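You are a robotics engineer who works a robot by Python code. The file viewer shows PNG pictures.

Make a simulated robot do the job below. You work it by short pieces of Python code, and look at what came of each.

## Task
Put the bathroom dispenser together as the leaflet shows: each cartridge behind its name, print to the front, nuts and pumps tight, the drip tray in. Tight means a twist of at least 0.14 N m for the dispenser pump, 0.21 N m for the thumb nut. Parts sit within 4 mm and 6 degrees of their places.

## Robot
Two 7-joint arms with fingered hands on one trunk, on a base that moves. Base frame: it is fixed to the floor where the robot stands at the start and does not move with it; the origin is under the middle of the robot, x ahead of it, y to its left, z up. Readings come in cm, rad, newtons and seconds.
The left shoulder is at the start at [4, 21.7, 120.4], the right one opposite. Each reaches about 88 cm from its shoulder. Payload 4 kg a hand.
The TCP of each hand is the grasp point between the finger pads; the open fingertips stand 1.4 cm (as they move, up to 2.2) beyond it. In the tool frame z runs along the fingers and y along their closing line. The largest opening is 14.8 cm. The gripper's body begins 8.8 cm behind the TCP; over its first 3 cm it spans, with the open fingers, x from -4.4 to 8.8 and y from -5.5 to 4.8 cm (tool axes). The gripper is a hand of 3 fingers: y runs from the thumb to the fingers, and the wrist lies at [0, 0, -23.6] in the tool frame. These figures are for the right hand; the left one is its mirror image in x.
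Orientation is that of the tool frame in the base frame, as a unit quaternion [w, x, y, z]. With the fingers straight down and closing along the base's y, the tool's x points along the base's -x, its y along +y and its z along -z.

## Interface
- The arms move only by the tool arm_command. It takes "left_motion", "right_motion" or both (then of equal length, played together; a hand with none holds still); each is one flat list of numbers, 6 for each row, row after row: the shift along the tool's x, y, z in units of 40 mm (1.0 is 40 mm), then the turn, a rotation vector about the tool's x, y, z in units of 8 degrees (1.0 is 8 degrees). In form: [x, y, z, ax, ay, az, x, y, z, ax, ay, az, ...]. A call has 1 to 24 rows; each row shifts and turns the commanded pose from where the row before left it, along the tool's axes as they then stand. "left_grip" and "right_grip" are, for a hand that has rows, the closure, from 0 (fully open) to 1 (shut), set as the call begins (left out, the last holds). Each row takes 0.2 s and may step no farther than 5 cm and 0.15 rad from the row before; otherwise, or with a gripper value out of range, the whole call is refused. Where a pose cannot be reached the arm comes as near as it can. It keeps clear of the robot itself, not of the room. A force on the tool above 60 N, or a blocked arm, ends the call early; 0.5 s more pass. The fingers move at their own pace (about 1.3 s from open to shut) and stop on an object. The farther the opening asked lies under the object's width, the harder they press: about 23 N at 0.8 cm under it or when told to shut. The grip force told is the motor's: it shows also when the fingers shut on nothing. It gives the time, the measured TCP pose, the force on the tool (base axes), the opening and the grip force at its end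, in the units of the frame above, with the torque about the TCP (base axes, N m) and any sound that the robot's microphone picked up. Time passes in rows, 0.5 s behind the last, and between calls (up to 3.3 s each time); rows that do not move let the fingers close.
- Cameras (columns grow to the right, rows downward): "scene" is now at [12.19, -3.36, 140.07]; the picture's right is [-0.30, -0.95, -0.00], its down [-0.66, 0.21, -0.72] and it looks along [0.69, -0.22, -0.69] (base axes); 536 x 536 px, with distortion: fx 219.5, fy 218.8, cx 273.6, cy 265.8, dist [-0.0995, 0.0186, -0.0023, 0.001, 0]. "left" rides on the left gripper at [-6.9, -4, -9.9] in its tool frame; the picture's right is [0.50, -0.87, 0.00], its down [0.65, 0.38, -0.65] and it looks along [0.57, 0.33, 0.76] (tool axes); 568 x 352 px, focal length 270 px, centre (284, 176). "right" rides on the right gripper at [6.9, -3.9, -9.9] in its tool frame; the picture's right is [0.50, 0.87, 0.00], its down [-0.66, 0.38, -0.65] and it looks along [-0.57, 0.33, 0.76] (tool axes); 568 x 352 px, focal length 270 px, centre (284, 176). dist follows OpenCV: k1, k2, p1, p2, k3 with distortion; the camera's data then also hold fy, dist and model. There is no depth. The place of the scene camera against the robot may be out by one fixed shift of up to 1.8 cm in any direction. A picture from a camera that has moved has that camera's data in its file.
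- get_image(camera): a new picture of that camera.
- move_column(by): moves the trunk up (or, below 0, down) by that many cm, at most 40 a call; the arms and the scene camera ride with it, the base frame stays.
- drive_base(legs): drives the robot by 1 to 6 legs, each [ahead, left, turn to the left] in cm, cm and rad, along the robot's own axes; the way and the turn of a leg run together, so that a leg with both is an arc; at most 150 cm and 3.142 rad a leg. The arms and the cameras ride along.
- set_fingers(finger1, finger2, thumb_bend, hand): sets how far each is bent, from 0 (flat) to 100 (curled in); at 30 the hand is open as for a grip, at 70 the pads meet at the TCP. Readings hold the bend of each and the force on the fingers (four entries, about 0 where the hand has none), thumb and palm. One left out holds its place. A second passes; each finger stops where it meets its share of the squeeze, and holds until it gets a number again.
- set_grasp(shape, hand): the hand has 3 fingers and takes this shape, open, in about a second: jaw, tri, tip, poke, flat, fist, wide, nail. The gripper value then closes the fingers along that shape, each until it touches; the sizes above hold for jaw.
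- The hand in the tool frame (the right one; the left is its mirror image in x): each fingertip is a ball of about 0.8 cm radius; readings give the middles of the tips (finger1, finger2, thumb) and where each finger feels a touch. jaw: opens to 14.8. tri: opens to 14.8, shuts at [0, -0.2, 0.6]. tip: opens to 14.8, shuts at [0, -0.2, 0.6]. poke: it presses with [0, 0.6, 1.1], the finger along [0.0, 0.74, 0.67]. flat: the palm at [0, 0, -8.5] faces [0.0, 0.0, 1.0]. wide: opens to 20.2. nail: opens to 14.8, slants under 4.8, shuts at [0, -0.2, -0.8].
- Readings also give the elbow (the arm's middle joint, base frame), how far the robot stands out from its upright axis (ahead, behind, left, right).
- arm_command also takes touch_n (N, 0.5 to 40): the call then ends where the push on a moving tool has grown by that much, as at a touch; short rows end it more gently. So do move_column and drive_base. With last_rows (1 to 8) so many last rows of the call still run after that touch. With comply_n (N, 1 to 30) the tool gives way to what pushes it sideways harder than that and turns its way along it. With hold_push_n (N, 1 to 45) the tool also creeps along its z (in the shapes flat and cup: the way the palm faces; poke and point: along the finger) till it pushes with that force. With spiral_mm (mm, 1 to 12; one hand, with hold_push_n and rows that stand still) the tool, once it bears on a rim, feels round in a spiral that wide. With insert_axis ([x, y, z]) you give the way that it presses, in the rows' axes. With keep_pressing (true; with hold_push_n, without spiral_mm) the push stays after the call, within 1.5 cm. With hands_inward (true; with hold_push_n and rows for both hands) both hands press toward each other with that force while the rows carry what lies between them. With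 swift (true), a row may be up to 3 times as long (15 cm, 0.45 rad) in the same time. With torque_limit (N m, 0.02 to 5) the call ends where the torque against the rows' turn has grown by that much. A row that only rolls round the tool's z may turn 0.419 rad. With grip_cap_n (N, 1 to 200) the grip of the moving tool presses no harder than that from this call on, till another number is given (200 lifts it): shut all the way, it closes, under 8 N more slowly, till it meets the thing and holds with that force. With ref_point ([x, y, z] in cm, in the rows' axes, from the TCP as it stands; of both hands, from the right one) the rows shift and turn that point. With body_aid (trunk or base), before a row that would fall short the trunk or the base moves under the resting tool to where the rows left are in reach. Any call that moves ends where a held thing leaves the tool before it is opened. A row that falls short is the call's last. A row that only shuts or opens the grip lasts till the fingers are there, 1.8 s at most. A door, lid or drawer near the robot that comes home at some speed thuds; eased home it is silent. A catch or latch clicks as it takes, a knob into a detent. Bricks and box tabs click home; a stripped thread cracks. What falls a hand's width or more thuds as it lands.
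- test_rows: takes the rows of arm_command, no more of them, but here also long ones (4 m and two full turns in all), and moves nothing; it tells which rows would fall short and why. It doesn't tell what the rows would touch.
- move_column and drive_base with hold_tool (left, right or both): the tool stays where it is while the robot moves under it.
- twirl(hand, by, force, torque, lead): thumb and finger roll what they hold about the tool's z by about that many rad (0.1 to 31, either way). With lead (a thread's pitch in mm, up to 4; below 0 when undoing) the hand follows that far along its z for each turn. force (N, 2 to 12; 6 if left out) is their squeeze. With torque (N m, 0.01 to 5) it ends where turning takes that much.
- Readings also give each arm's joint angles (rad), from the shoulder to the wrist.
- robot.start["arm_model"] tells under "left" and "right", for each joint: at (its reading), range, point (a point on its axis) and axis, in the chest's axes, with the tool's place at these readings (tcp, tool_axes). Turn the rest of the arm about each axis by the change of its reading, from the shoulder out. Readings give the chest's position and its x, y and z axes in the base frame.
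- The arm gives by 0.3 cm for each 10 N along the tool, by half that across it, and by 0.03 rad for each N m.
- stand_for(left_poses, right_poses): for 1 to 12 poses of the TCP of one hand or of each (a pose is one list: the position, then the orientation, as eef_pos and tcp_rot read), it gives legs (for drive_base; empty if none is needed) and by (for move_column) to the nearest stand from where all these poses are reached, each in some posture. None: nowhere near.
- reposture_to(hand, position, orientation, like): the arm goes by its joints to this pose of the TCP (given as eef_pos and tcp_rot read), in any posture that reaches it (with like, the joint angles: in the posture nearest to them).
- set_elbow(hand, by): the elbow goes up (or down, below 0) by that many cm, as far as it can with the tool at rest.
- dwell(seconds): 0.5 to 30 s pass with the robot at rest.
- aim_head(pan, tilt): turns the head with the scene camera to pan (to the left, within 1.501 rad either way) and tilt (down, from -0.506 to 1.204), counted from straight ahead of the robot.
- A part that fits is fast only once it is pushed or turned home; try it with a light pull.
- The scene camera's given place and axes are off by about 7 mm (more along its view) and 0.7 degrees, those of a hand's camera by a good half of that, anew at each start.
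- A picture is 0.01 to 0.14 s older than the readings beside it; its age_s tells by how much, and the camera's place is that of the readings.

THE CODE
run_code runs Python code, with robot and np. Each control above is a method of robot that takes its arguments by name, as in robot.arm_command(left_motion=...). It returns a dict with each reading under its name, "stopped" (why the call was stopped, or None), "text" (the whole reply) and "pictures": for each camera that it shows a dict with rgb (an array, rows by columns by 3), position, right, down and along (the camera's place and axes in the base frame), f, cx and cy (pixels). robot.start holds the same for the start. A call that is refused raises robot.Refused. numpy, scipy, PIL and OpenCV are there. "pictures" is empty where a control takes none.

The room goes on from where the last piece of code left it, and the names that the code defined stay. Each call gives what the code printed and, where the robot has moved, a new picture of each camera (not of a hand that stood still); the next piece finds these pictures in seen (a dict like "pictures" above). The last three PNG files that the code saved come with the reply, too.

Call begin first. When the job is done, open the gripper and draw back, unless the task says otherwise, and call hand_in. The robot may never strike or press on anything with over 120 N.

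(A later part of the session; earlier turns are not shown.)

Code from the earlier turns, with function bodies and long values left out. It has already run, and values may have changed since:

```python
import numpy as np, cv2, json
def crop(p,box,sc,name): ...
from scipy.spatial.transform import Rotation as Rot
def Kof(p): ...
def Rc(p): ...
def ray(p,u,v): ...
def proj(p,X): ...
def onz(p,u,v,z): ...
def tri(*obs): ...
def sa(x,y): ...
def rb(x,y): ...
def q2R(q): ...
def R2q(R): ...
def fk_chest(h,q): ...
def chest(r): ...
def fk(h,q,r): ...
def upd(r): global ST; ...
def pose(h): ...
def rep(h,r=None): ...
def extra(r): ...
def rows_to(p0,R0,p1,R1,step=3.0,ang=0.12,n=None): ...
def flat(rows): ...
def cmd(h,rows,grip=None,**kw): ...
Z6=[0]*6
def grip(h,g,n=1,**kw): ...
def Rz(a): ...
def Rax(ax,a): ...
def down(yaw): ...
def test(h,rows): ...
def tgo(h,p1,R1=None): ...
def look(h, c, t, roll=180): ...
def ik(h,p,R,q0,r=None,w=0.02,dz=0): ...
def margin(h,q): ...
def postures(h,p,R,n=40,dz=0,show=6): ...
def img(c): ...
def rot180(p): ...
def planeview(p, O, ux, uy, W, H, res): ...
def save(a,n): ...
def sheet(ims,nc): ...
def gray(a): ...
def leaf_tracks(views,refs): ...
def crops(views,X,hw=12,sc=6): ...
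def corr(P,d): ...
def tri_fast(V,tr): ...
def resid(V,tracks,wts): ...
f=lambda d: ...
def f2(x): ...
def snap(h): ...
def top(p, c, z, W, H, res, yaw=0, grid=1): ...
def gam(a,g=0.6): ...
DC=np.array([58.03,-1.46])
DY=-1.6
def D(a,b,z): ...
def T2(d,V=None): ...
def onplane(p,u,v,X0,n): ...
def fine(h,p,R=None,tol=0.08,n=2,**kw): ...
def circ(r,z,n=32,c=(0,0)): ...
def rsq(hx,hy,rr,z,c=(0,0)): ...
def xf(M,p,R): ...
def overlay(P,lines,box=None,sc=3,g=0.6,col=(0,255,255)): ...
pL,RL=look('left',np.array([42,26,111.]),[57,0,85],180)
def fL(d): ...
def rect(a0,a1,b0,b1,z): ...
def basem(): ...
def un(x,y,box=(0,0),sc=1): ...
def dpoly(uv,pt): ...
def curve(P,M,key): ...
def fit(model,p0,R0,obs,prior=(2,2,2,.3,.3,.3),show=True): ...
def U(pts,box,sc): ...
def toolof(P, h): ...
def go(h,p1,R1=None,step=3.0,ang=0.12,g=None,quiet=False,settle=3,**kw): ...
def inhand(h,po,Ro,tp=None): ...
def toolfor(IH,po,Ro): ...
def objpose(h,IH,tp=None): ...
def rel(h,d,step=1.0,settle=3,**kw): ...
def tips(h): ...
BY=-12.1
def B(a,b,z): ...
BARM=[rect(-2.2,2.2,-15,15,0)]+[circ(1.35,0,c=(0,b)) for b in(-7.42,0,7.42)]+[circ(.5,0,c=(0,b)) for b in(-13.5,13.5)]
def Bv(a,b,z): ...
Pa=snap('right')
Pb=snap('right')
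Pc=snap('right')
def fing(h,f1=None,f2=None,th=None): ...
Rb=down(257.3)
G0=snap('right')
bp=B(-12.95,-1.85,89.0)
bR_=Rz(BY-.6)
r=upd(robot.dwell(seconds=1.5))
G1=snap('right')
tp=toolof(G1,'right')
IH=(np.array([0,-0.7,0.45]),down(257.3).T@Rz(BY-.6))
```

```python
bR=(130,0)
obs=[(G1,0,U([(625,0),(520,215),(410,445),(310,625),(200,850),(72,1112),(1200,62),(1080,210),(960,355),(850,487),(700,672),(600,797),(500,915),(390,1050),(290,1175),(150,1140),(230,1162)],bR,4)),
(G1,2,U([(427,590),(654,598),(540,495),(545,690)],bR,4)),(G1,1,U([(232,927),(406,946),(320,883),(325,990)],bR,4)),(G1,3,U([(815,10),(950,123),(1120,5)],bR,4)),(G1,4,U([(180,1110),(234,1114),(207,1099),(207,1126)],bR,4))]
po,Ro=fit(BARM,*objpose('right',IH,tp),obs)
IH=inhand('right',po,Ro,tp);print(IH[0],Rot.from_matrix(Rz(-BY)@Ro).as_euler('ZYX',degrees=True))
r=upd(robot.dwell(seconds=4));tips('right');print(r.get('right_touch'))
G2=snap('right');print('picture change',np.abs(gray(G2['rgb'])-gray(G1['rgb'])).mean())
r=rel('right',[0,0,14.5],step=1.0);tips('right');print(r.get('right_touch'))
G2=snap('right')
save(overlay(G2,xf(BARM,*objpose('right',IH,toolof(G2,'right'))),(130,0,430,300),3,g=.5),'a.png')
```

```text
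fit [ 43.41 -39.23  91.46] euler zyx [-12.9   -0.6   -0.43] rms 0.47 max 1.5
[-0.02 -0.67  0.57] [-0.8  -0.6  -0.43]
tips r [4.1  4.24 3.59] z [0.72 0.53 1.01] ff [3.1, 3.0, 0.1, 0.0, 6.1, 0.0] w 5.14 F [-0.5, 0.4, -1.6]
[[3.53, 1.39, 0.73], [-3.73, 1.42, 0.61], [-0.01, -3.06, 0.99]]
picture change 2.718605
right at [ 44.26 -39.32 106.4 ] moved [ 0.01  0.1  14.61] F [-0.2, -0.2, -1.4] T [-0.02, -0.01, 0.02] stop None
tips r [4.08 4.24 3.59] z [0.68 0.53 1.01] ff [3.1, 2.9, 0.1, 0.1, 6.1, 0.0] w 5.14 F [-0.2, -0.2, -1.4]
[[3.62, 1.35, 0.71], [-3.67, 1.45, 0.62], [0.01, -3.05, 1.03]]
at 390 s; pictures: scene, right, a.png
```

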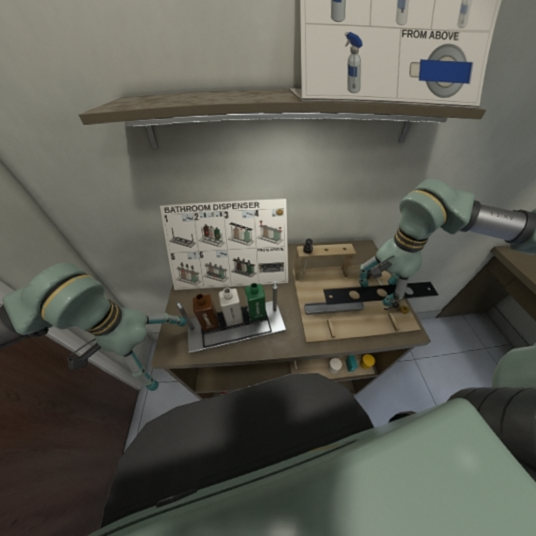

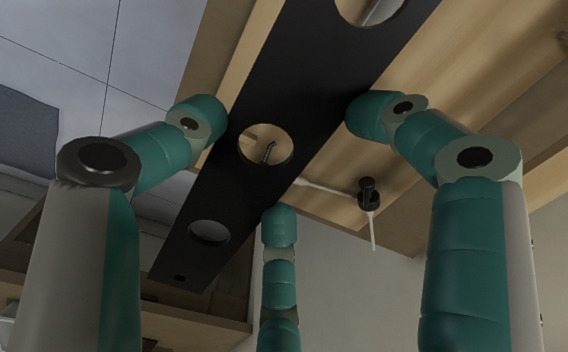

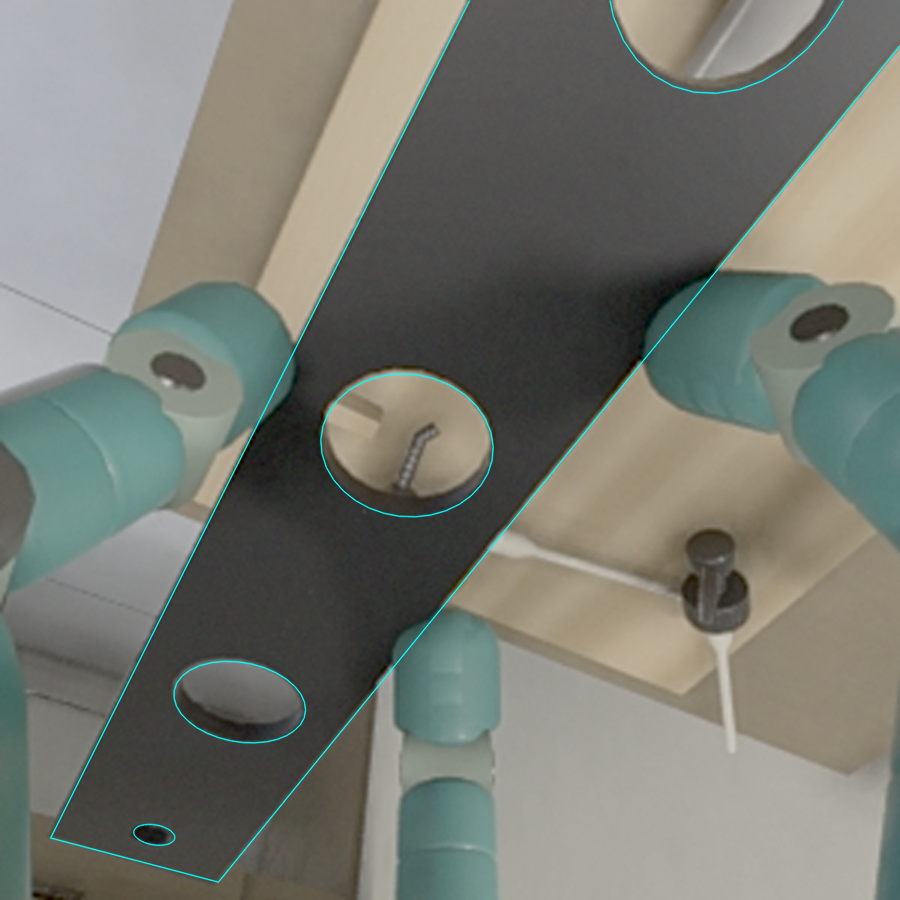

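```python
p,R=toolfor(IH,D(0,-32,106),Rz(DY));r=go('right',p,R,step=1.2,ang=0.03,quiet=True);tips('right')
p,R=toolfor(IH,D(0,0,106),Rz(DY));r=go('right',p,R,step=1.5);tips('right')
p,R=toolfor(IH,D(0,0,103.3),Rz(DY));r=go('right',p,R,step=0.5,touch_n=3);tips('right')
pL4,RL4=look('left',np.array([44,25,116.]),[56,8,92],180);print(pL4)
r=go('left',pL4,RL4,step=1.5)
PR_=snap('right');PL_=snap('left')
NECKS=[circ(1.1,102.45,c=(0,b)) for b in(-7.5,0,7.5)]+[circ(.4,101.75,c=(0,b)) for b in(-13.5,13.5)]
def necks(): return xf(NECKS,np.r_[DC,0],Rz(DY))
po,Ro=objpose('right',IH,toolof(PR_,'right'));print(po,D(0,0,103.3),Rot.from_matrix(Ro).as_euler('ZYX',degrees=True))
save(overlay(PR_,xf(BARM,po,Ro)+necks(),(130,0,430,300),4,g=.5),'a.png')
save(overlay(PL_,xf(BARM,po,Ro)+necks(),(200,100,430,330),5,g=.5),'b.png')
```

```text
tips r [4.08 4.24 3.59] z [0.68 0.53 1.01] ff [3.1, 2.9, 0.0, 0.1, 6.1, 0.0] w 5.13 F [0.1, 0.7, -2.2]
right at [ 58.81  -1.72 106.56] err [ 0.1  -0.26 -0.01] ang 0.2 F [0.8, 0.0, -0.7] w 5.13 q [1.691, 0.257, -1.679, 1.595, -2.004, 1.789, -2.351] el [48.89, -27.95, 132.26] stop None
tips r [4.08 4.24 3.59] z [0.68 0.53 1.01] ff [3.1, 2.9, 0.1, 0.0, 6.0, 0.1] w 5.13 F [0.8, 0.0, -0.7]
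right at [ 58.63  -1.26 103.66] err [-0.08  0.2  -0.21] ang 0.2 F [-0.1, -0.5, -1.9] w 5.13 q [1.642, 0.25, -1.698, 1.597, -2.032, 1.747, -2.321] el [48.81, -27.76, 130.33] stop None
tips r [4.08 4.24 3.59] z [0.68 0.53 1.01] ff [3.1, 2.9, 0.1, 0.0, 6.0, 0.0] w 5.13 F [-0.1, -0.5, -1.9]
[ 48.54  18.62 106.18]
left at [ 48.53  18.64 106.27] err [-0.01  0.02  0.09] ang 0.2 F [-0.4, -0.3, -0.8] w 14.78 q [1.431, 0.775, -1.318, 2.208, -2.334, 2.19, 1.794] el [41.12, 45.26, 124.85] stop None
[ 57.87  -1.28 103.25] [ 58.03  -1.46 103.3 ] [-1.57 -0.1   0.04]
at 403 s; pictures: scene, right, left, a.png, b.png
```

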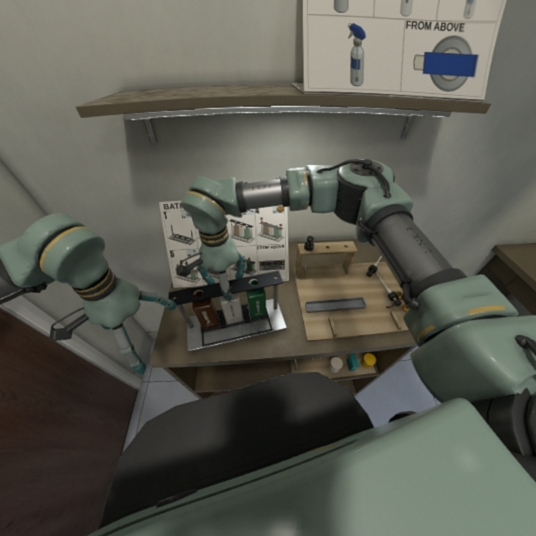

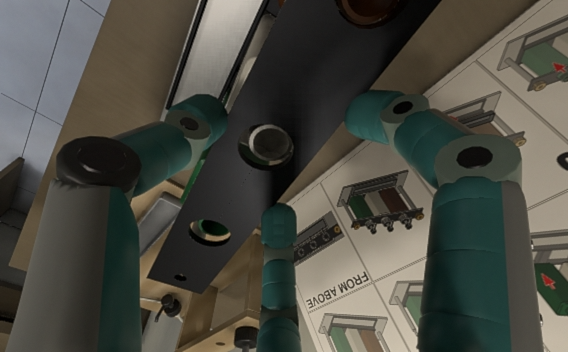

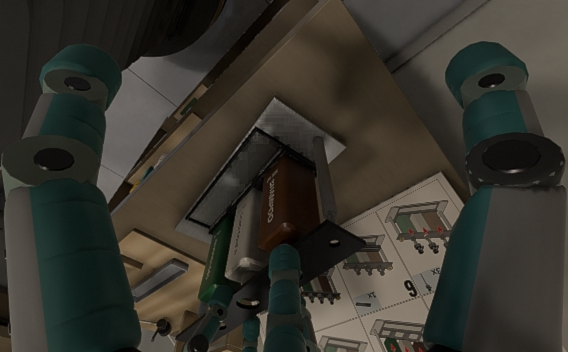

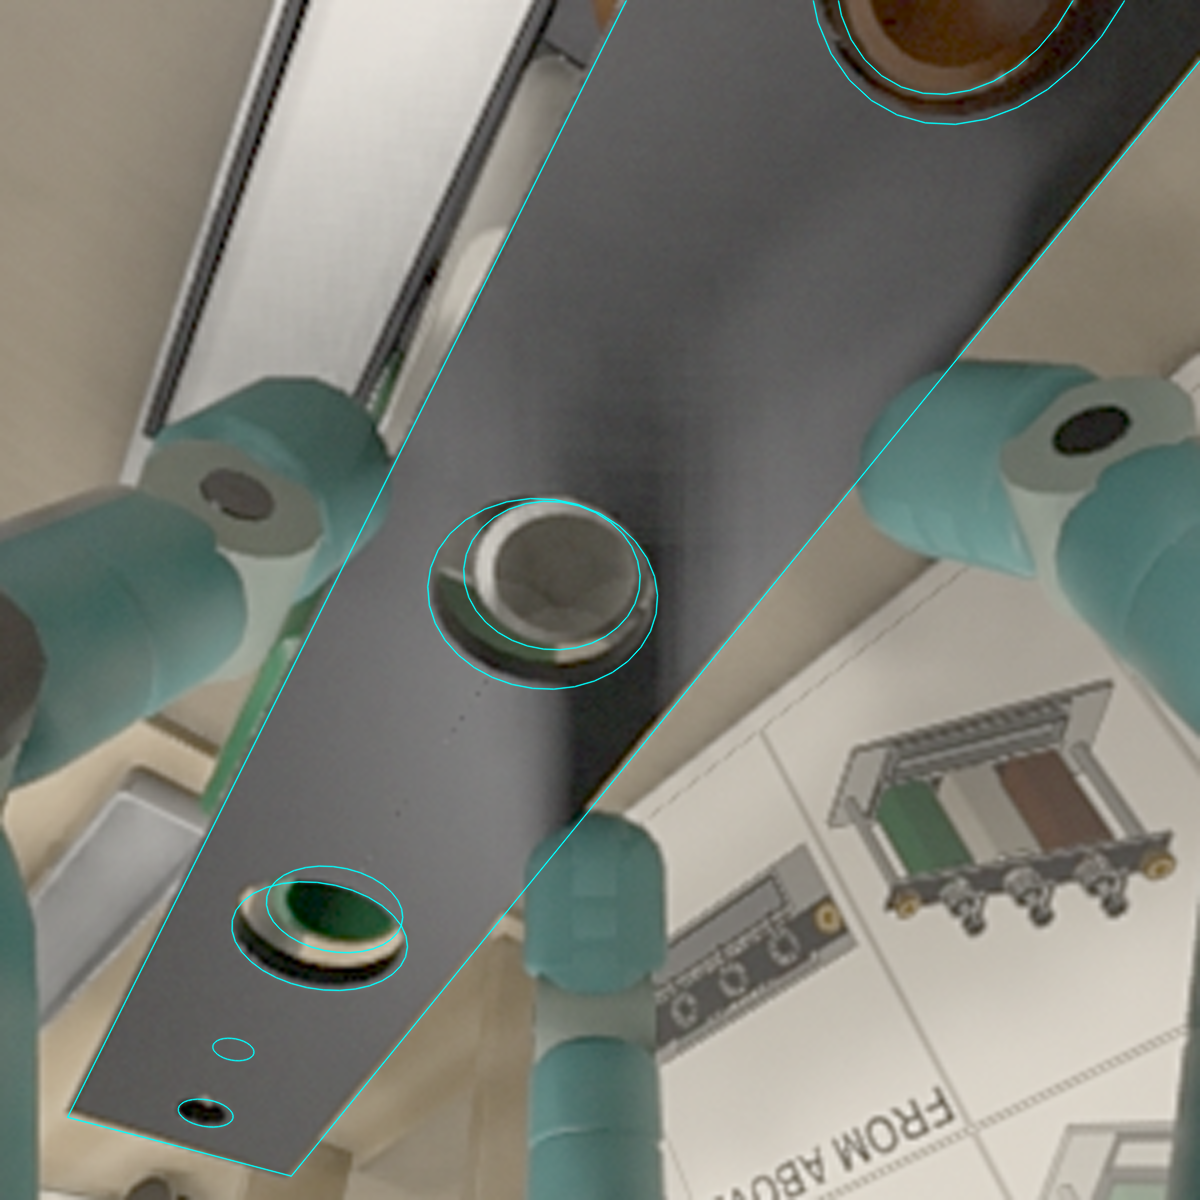

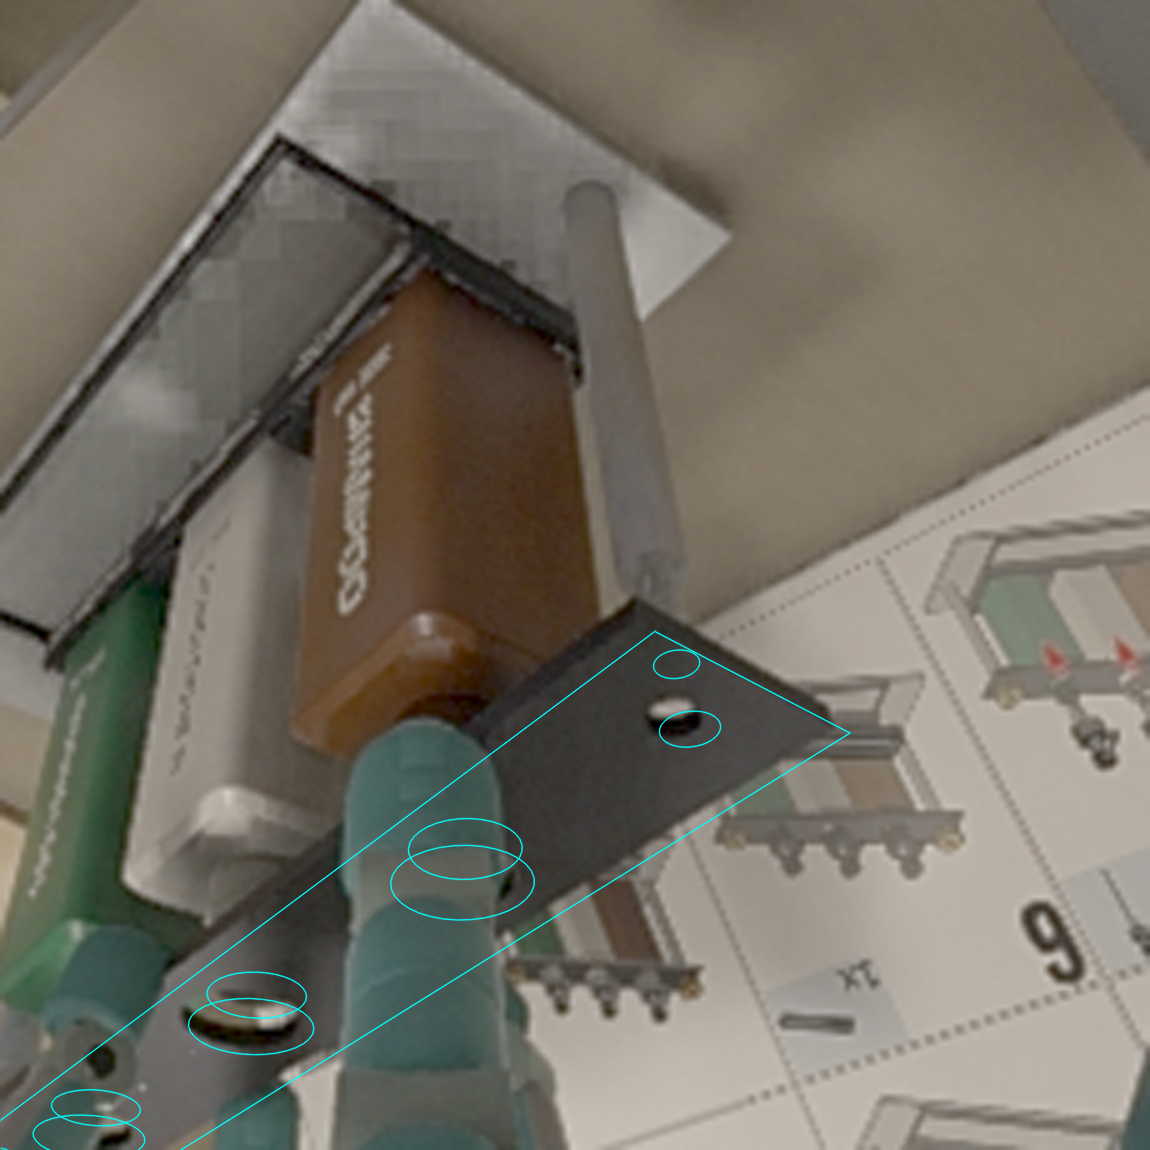

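```python
r=rel('right',[0.28,-0.11,0])
r=rel('right',[0,0,-0.85],step=0.12,touch_n=2.5);tips('right')
PR_=snap('right');PL_=snap('left')
po,Ro=objpose('right',IH,toolof(PR_,'right'));print(po,D(0,0,103.3),Rot.from_matrix(Ro).as_euler('ZYX',degrees=True))
save(gam(top(PR_,po,102.45,32,7,38,DY),.5),'a.png')
save(overlay(PL_,[],(290,200,380,280),10,g=.5),'b.png')
save(overlay(PR_,xf(BARM,po,Ro)+necks(),(130,0,430,300),4,g=.5),'c.png')
```

```text
right at [ 58.91  -1.33 103.69] moved [ 0.28 -0.12  0.  ] F [1.1, 0.6, -1.0] T [-0.01, 0.01, -0.01] stop None
right at [ 58.86  -1.31 102.97] moved [-0.05  0.02 -0.72] F [1.0, 0.5, -1.1] T [0.0, -0.01, 0.02] stop stopped in row 10 (right hand): the held thing left the tool; the commanded pose is now the measured one
tips r [4.06 4.09 2.91] z [0.54 0.61 0.84] ff [0.0, 0.1, 0.0, 0.1, 0.1, 0.1] w 4.6 F [1.0, 0.5, -1.1]
[ 58.11  -1.33 102.6 ] [ 58.03  -1.46 103.3 ] [-1.57  0.01  0.09]
at 406 s; pictures: scene, right, a.png, b.png, c.png
```

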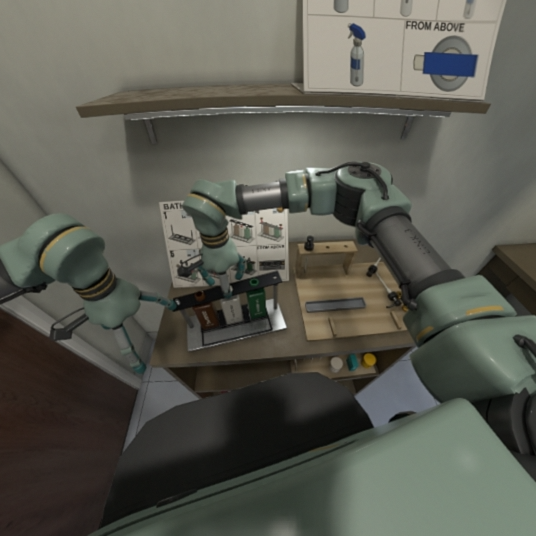

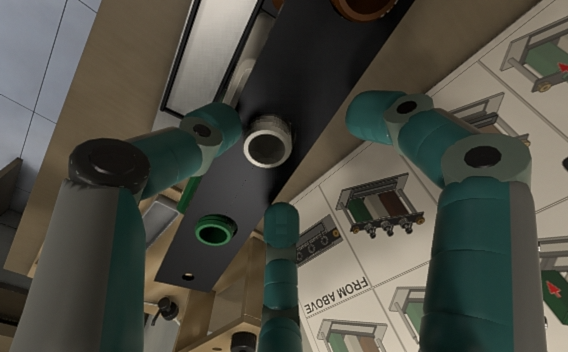

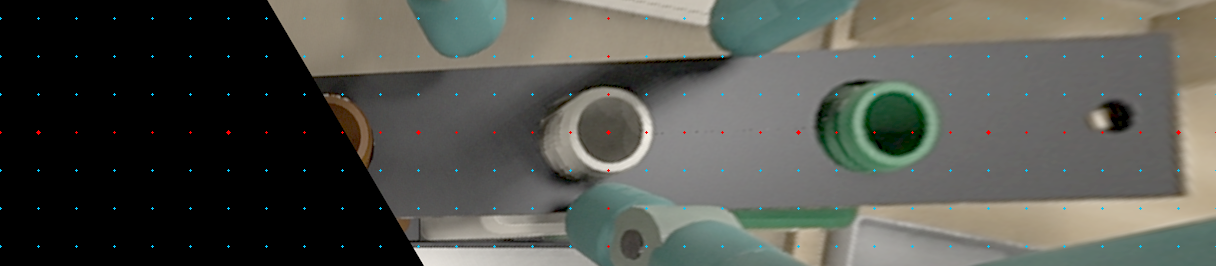

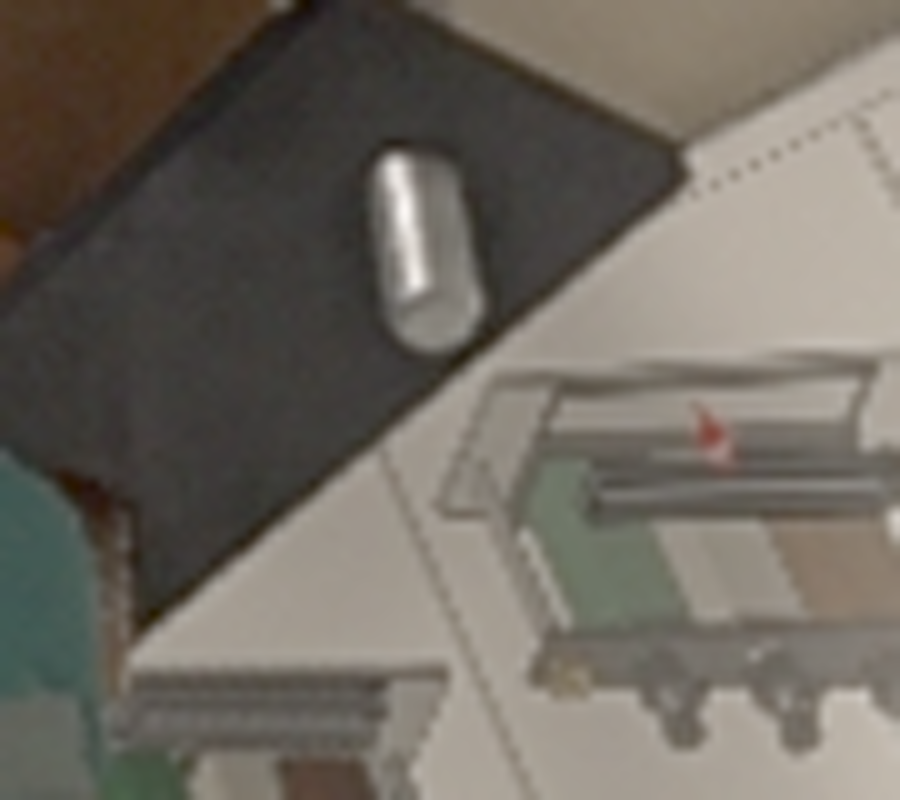

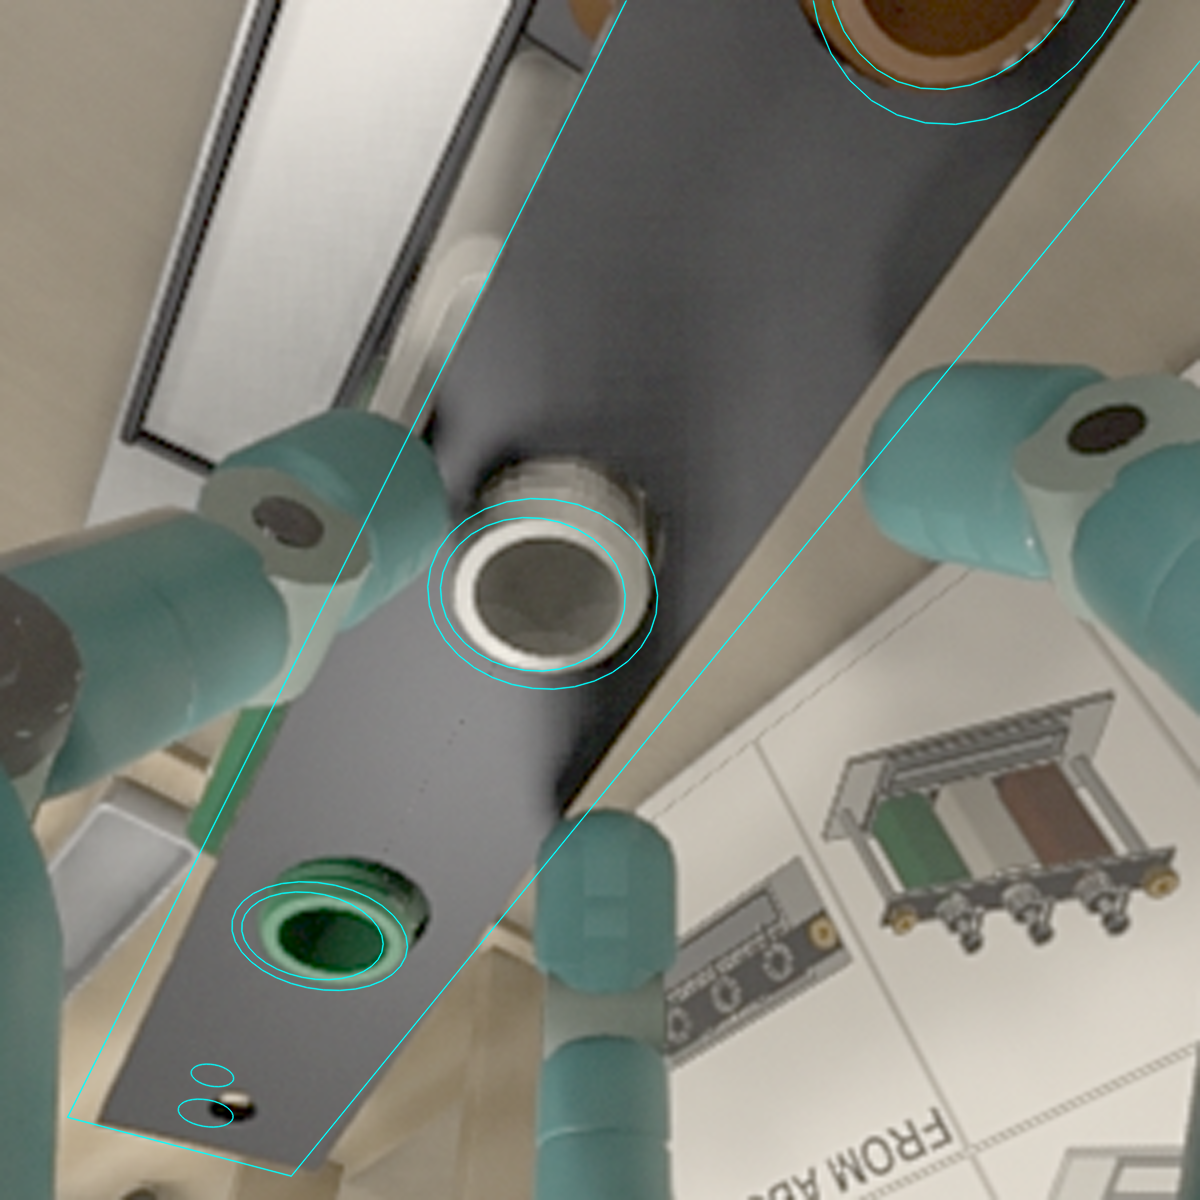

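```python
r=rel('right',[0,0,6],step=1)
upd(robot.set_grasp(shape='tip',hand='right'))
VS=[]
for pt,yaw in[(D(0,-10,110),240),(D(1,-13.5,109),150),(D(0,-15,109),60),(D(-1,-13.5,109),-25)]:
    r=go('right',pt,down(yaw),quiet=True);VS.append(snap('right'))
save(sheet([gam(top(v,D(0,-11.5,0),102.05,12,8,48,DY),.6) for v in VS],2),'a.png')
save(sheet([overlay(v,[],(150,30,410,230),2.2) for v in VS],2),'b.png')
```

```text
right at [ 59.11  -1.27 108.97] moved [0.25 0.04 6.  ] F [-0.2, -0.3, -0.3] T [-0.04, 0.02, -0.02] stop None
at 422 s; pictures: scene, right, a.png, b.png
```

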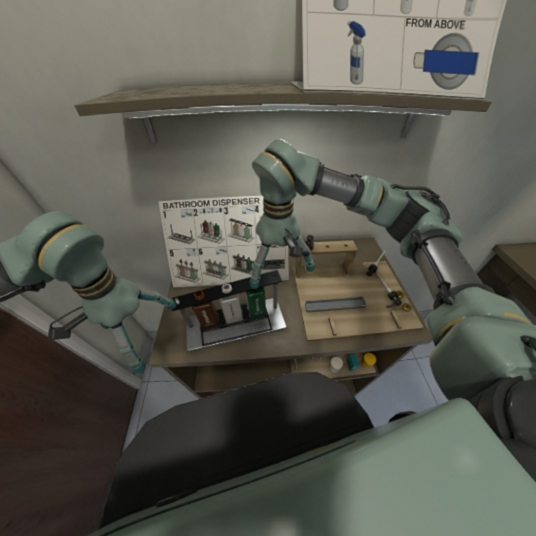

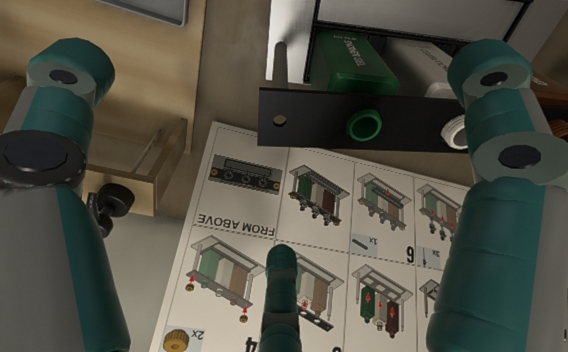

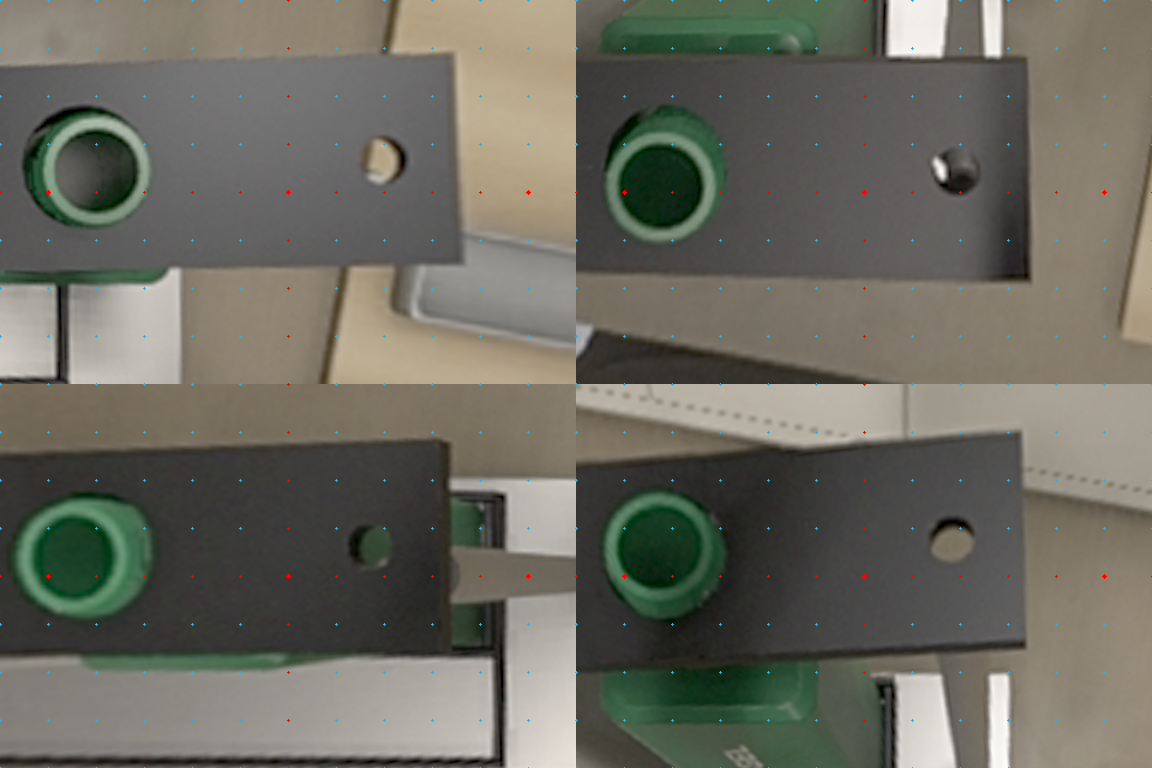

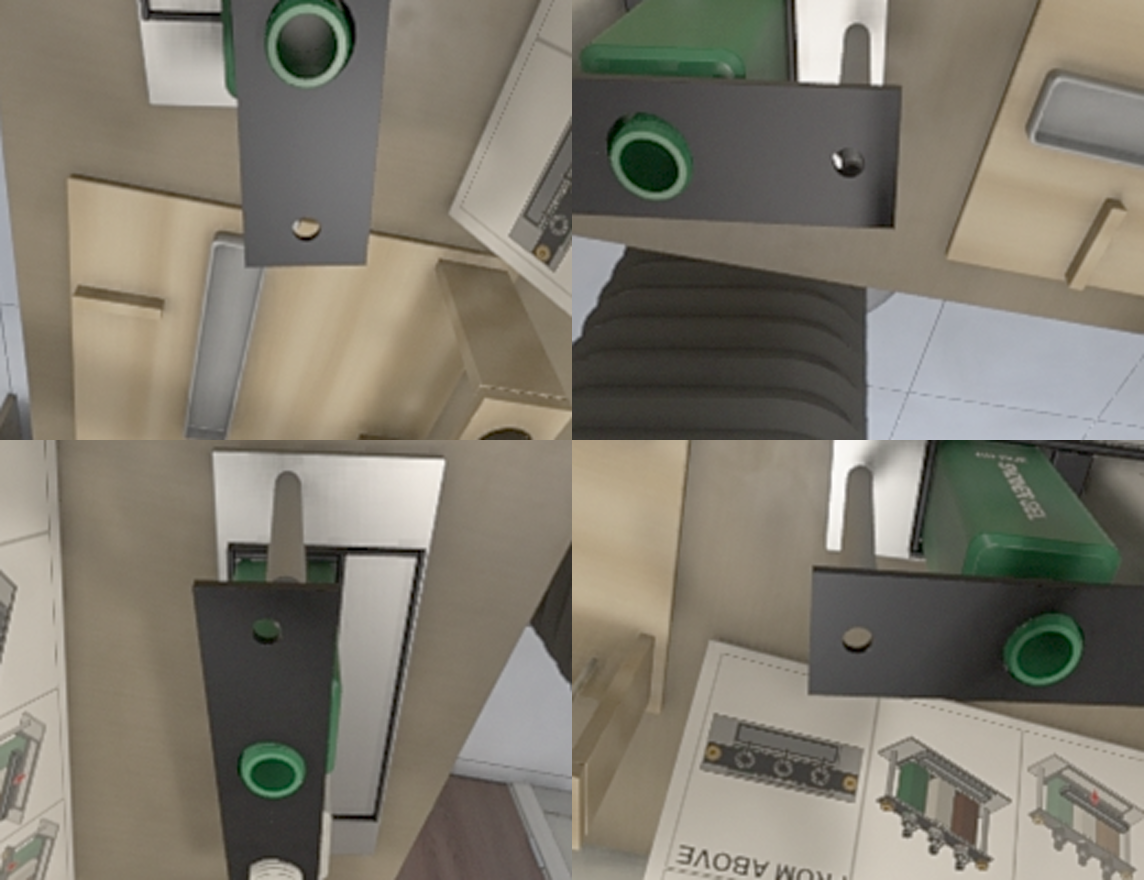

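```python
grip('right',1.0,grip_cap_n=8)
r=go('right',D(4.9,-12.3,107),down(-28),quiet=True)
r=go('right',D(4.9,-12.3,102.9),down(-28),step=0.7,touch_n=3)
def Dv(a,b,z): return Rz(DY)@np.array([a,b,z],float)
ims=[]
def hv(): 
    P=snap('right');return gam(top(P,D(0.5,-13,0),102.0,7,7,55,DY),.6)
ims.append(hv())
for k in range(5):
    r=rel('right',Dv(-0.25,-0.05,0),step=0.06,touch_n=4,settle=2);ims.append(hv())
    if r['stopped']:break
save(sheet(ims,3),'a.png')
```

```text
right at [ 62.7  -13.63 102.87] err [ 0.12  0.26 -0.03] ang 0.4 F [0.6, 0.5, 0.1] w 0.02 q [1.365, 0.48, -1.299, 1.578, -2.52, 2.178, 2.351] el [46.09, -35.91, 122.25] stop None
right at [ 62.38 -13.87 102.9 ] moved [-0.32 -0.24  0.03] F [-0.3, 0.6, 0.5] T [-0.01, -0.01, 0.0] stop None
right at [ 62.26 -13.8  102.98] moved [-0.12  0.07  0.08] F [-0.4, -0.5, -0.3] T [0.02, -0.01, -0.02] stop None
right at [ 62.04 -13.82 102.95] moved [-0.22 -0.02 -0.03] F [0.0, 0.4, 0.0] T [0.02, 0.01, 0.0] stop None
right at [ 61.65 -13.87 102.98] moved [-0.39 -0.05  0.03] F [1.1, 0.1, 1.2] T [0.0, -0.01, -0.01] stop None
right at [ 61.56 -14.07 102.9 ] moved [-0.09 -0.2  -0.08] F [-0.1, -0.1, -0.1] T [0.0, 0.02, -0.01] stop None
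at 440 s; pictures: scene, right, a.png
```

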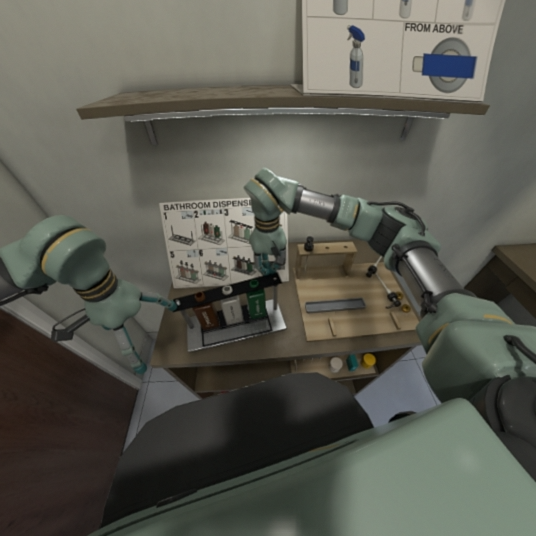

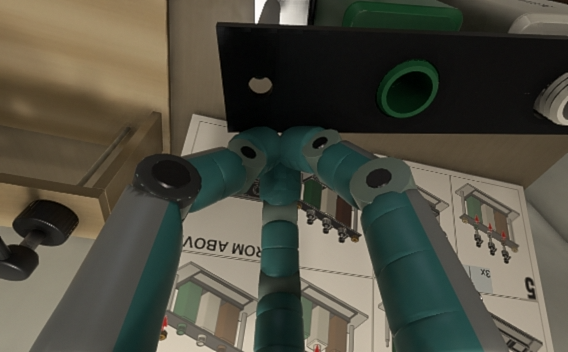

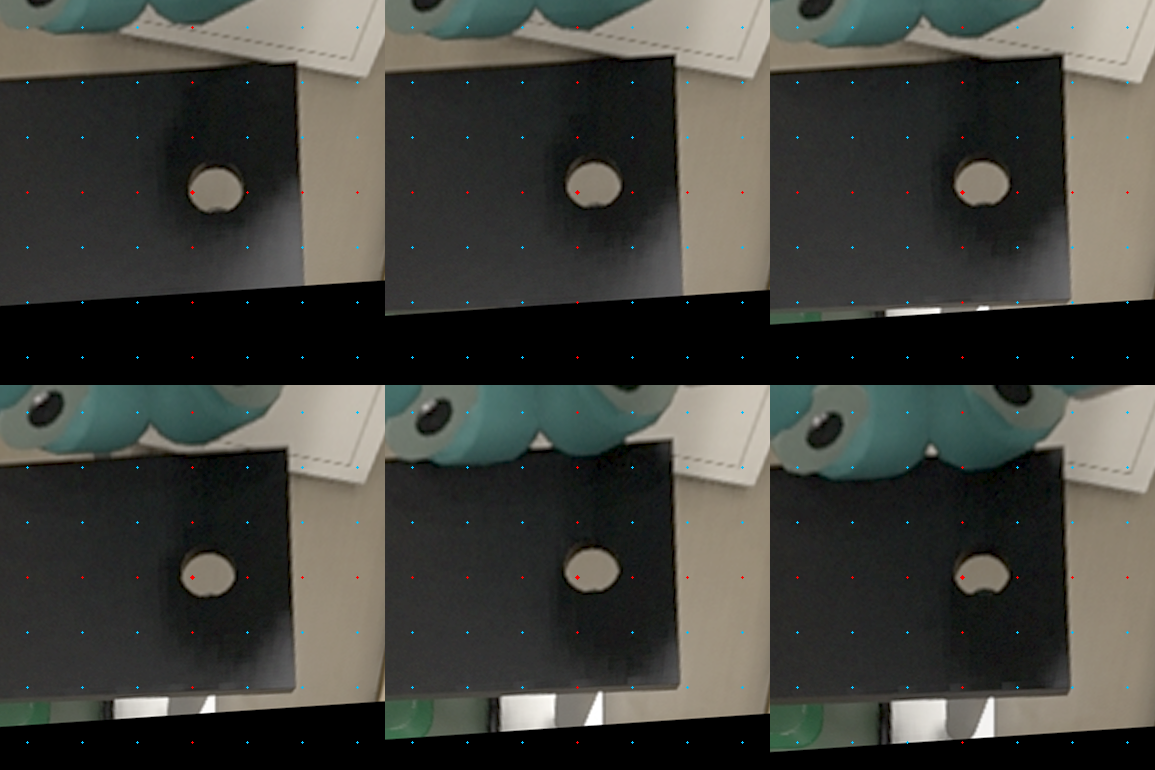

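```python
ims=[];g0=None
for k in range(6):
    r=rel('right',Dv(-0.11,-0.015,0),step=0.04,touch_n=4,settle=2);a=hv();ims.append(a)
    P=snap('right')
    roi=gray(P['rgb'])[10:130,200:300]
    if g0 is not None and np.abs(roi-g0).mean()>12: print('changed');break
    g0=roi
    if r['stopped']:break
save(sheet(ims,3),'a.png')
```

```text
right at [ 61.25 -13.89 102.85] moved [-0.31  0.18 -0.05] F [0.6, 0.1, 0.1] T [-0.02, -0.01, 0.0] stop None
right at [ 61.2  -13.93 102.89] moved [-0.05 -0.04  0.04] F [0.4, 0.7, 0.8] T [0.01, -0.02, 0.05] stop None
right at [ 61.08 -14.03 102.87] moved [-0.12 -0.1  -0.02] F [-0.4, 0.1, 0.0] T [0.0, -0.01, -0.03] stop None
changed
at 444 s; pictures: scene, right, a.png
```

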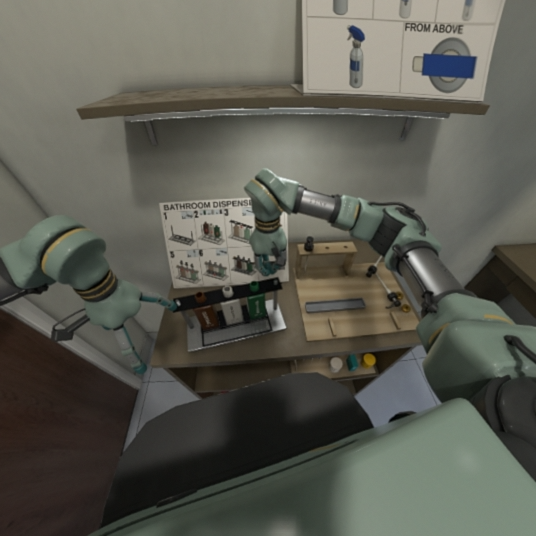

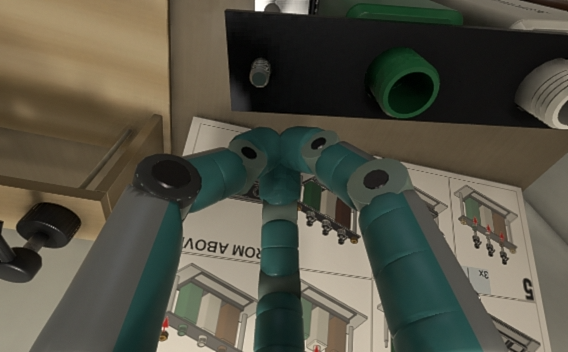

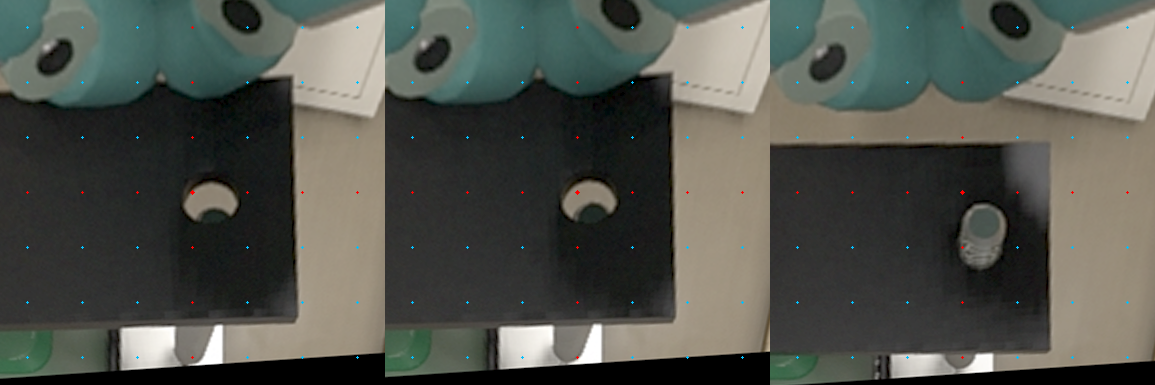

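```python
r=rel('right',[0,0,8],step=1.5)
r=go('left',pL,RL,quiet=True)
upd(robot.set_grasp(shape='wide',hand='right'))
VN=[]
for pt,yaw in[(D(-6,-1,113),-25),(D(0,-12,111),60),(D(2,0,113),150),(D(0,-2,111),235)]:
    r=go('right',pt,down(yaw),quiet=True);VN.append(snap('right'))
save(sheet([gam(top(v,D(0,0,0),99.9,32,8,36,DY,grid=1),.6) for v in VN],1),'a.png')
PL_=snap('left');save(overlay(PL_,[],(190,120,420,340),5,g=.5),'b.png')
save(overlay(VN[0],xf(BARM,D(0,0,99.9),Rz(DY))+necks(),(90,0,480,260),3),'c.png')
```

```text
right at [ 61.04 -13.99 110.93] moved [-0.04  0.04  8.06] F [-0.4, 0.1, 0.4] T [-0.02, 0.01, -0.01] stop None
at 461 s; pictures: scene, right, left, a.png, b.png, c.png
```

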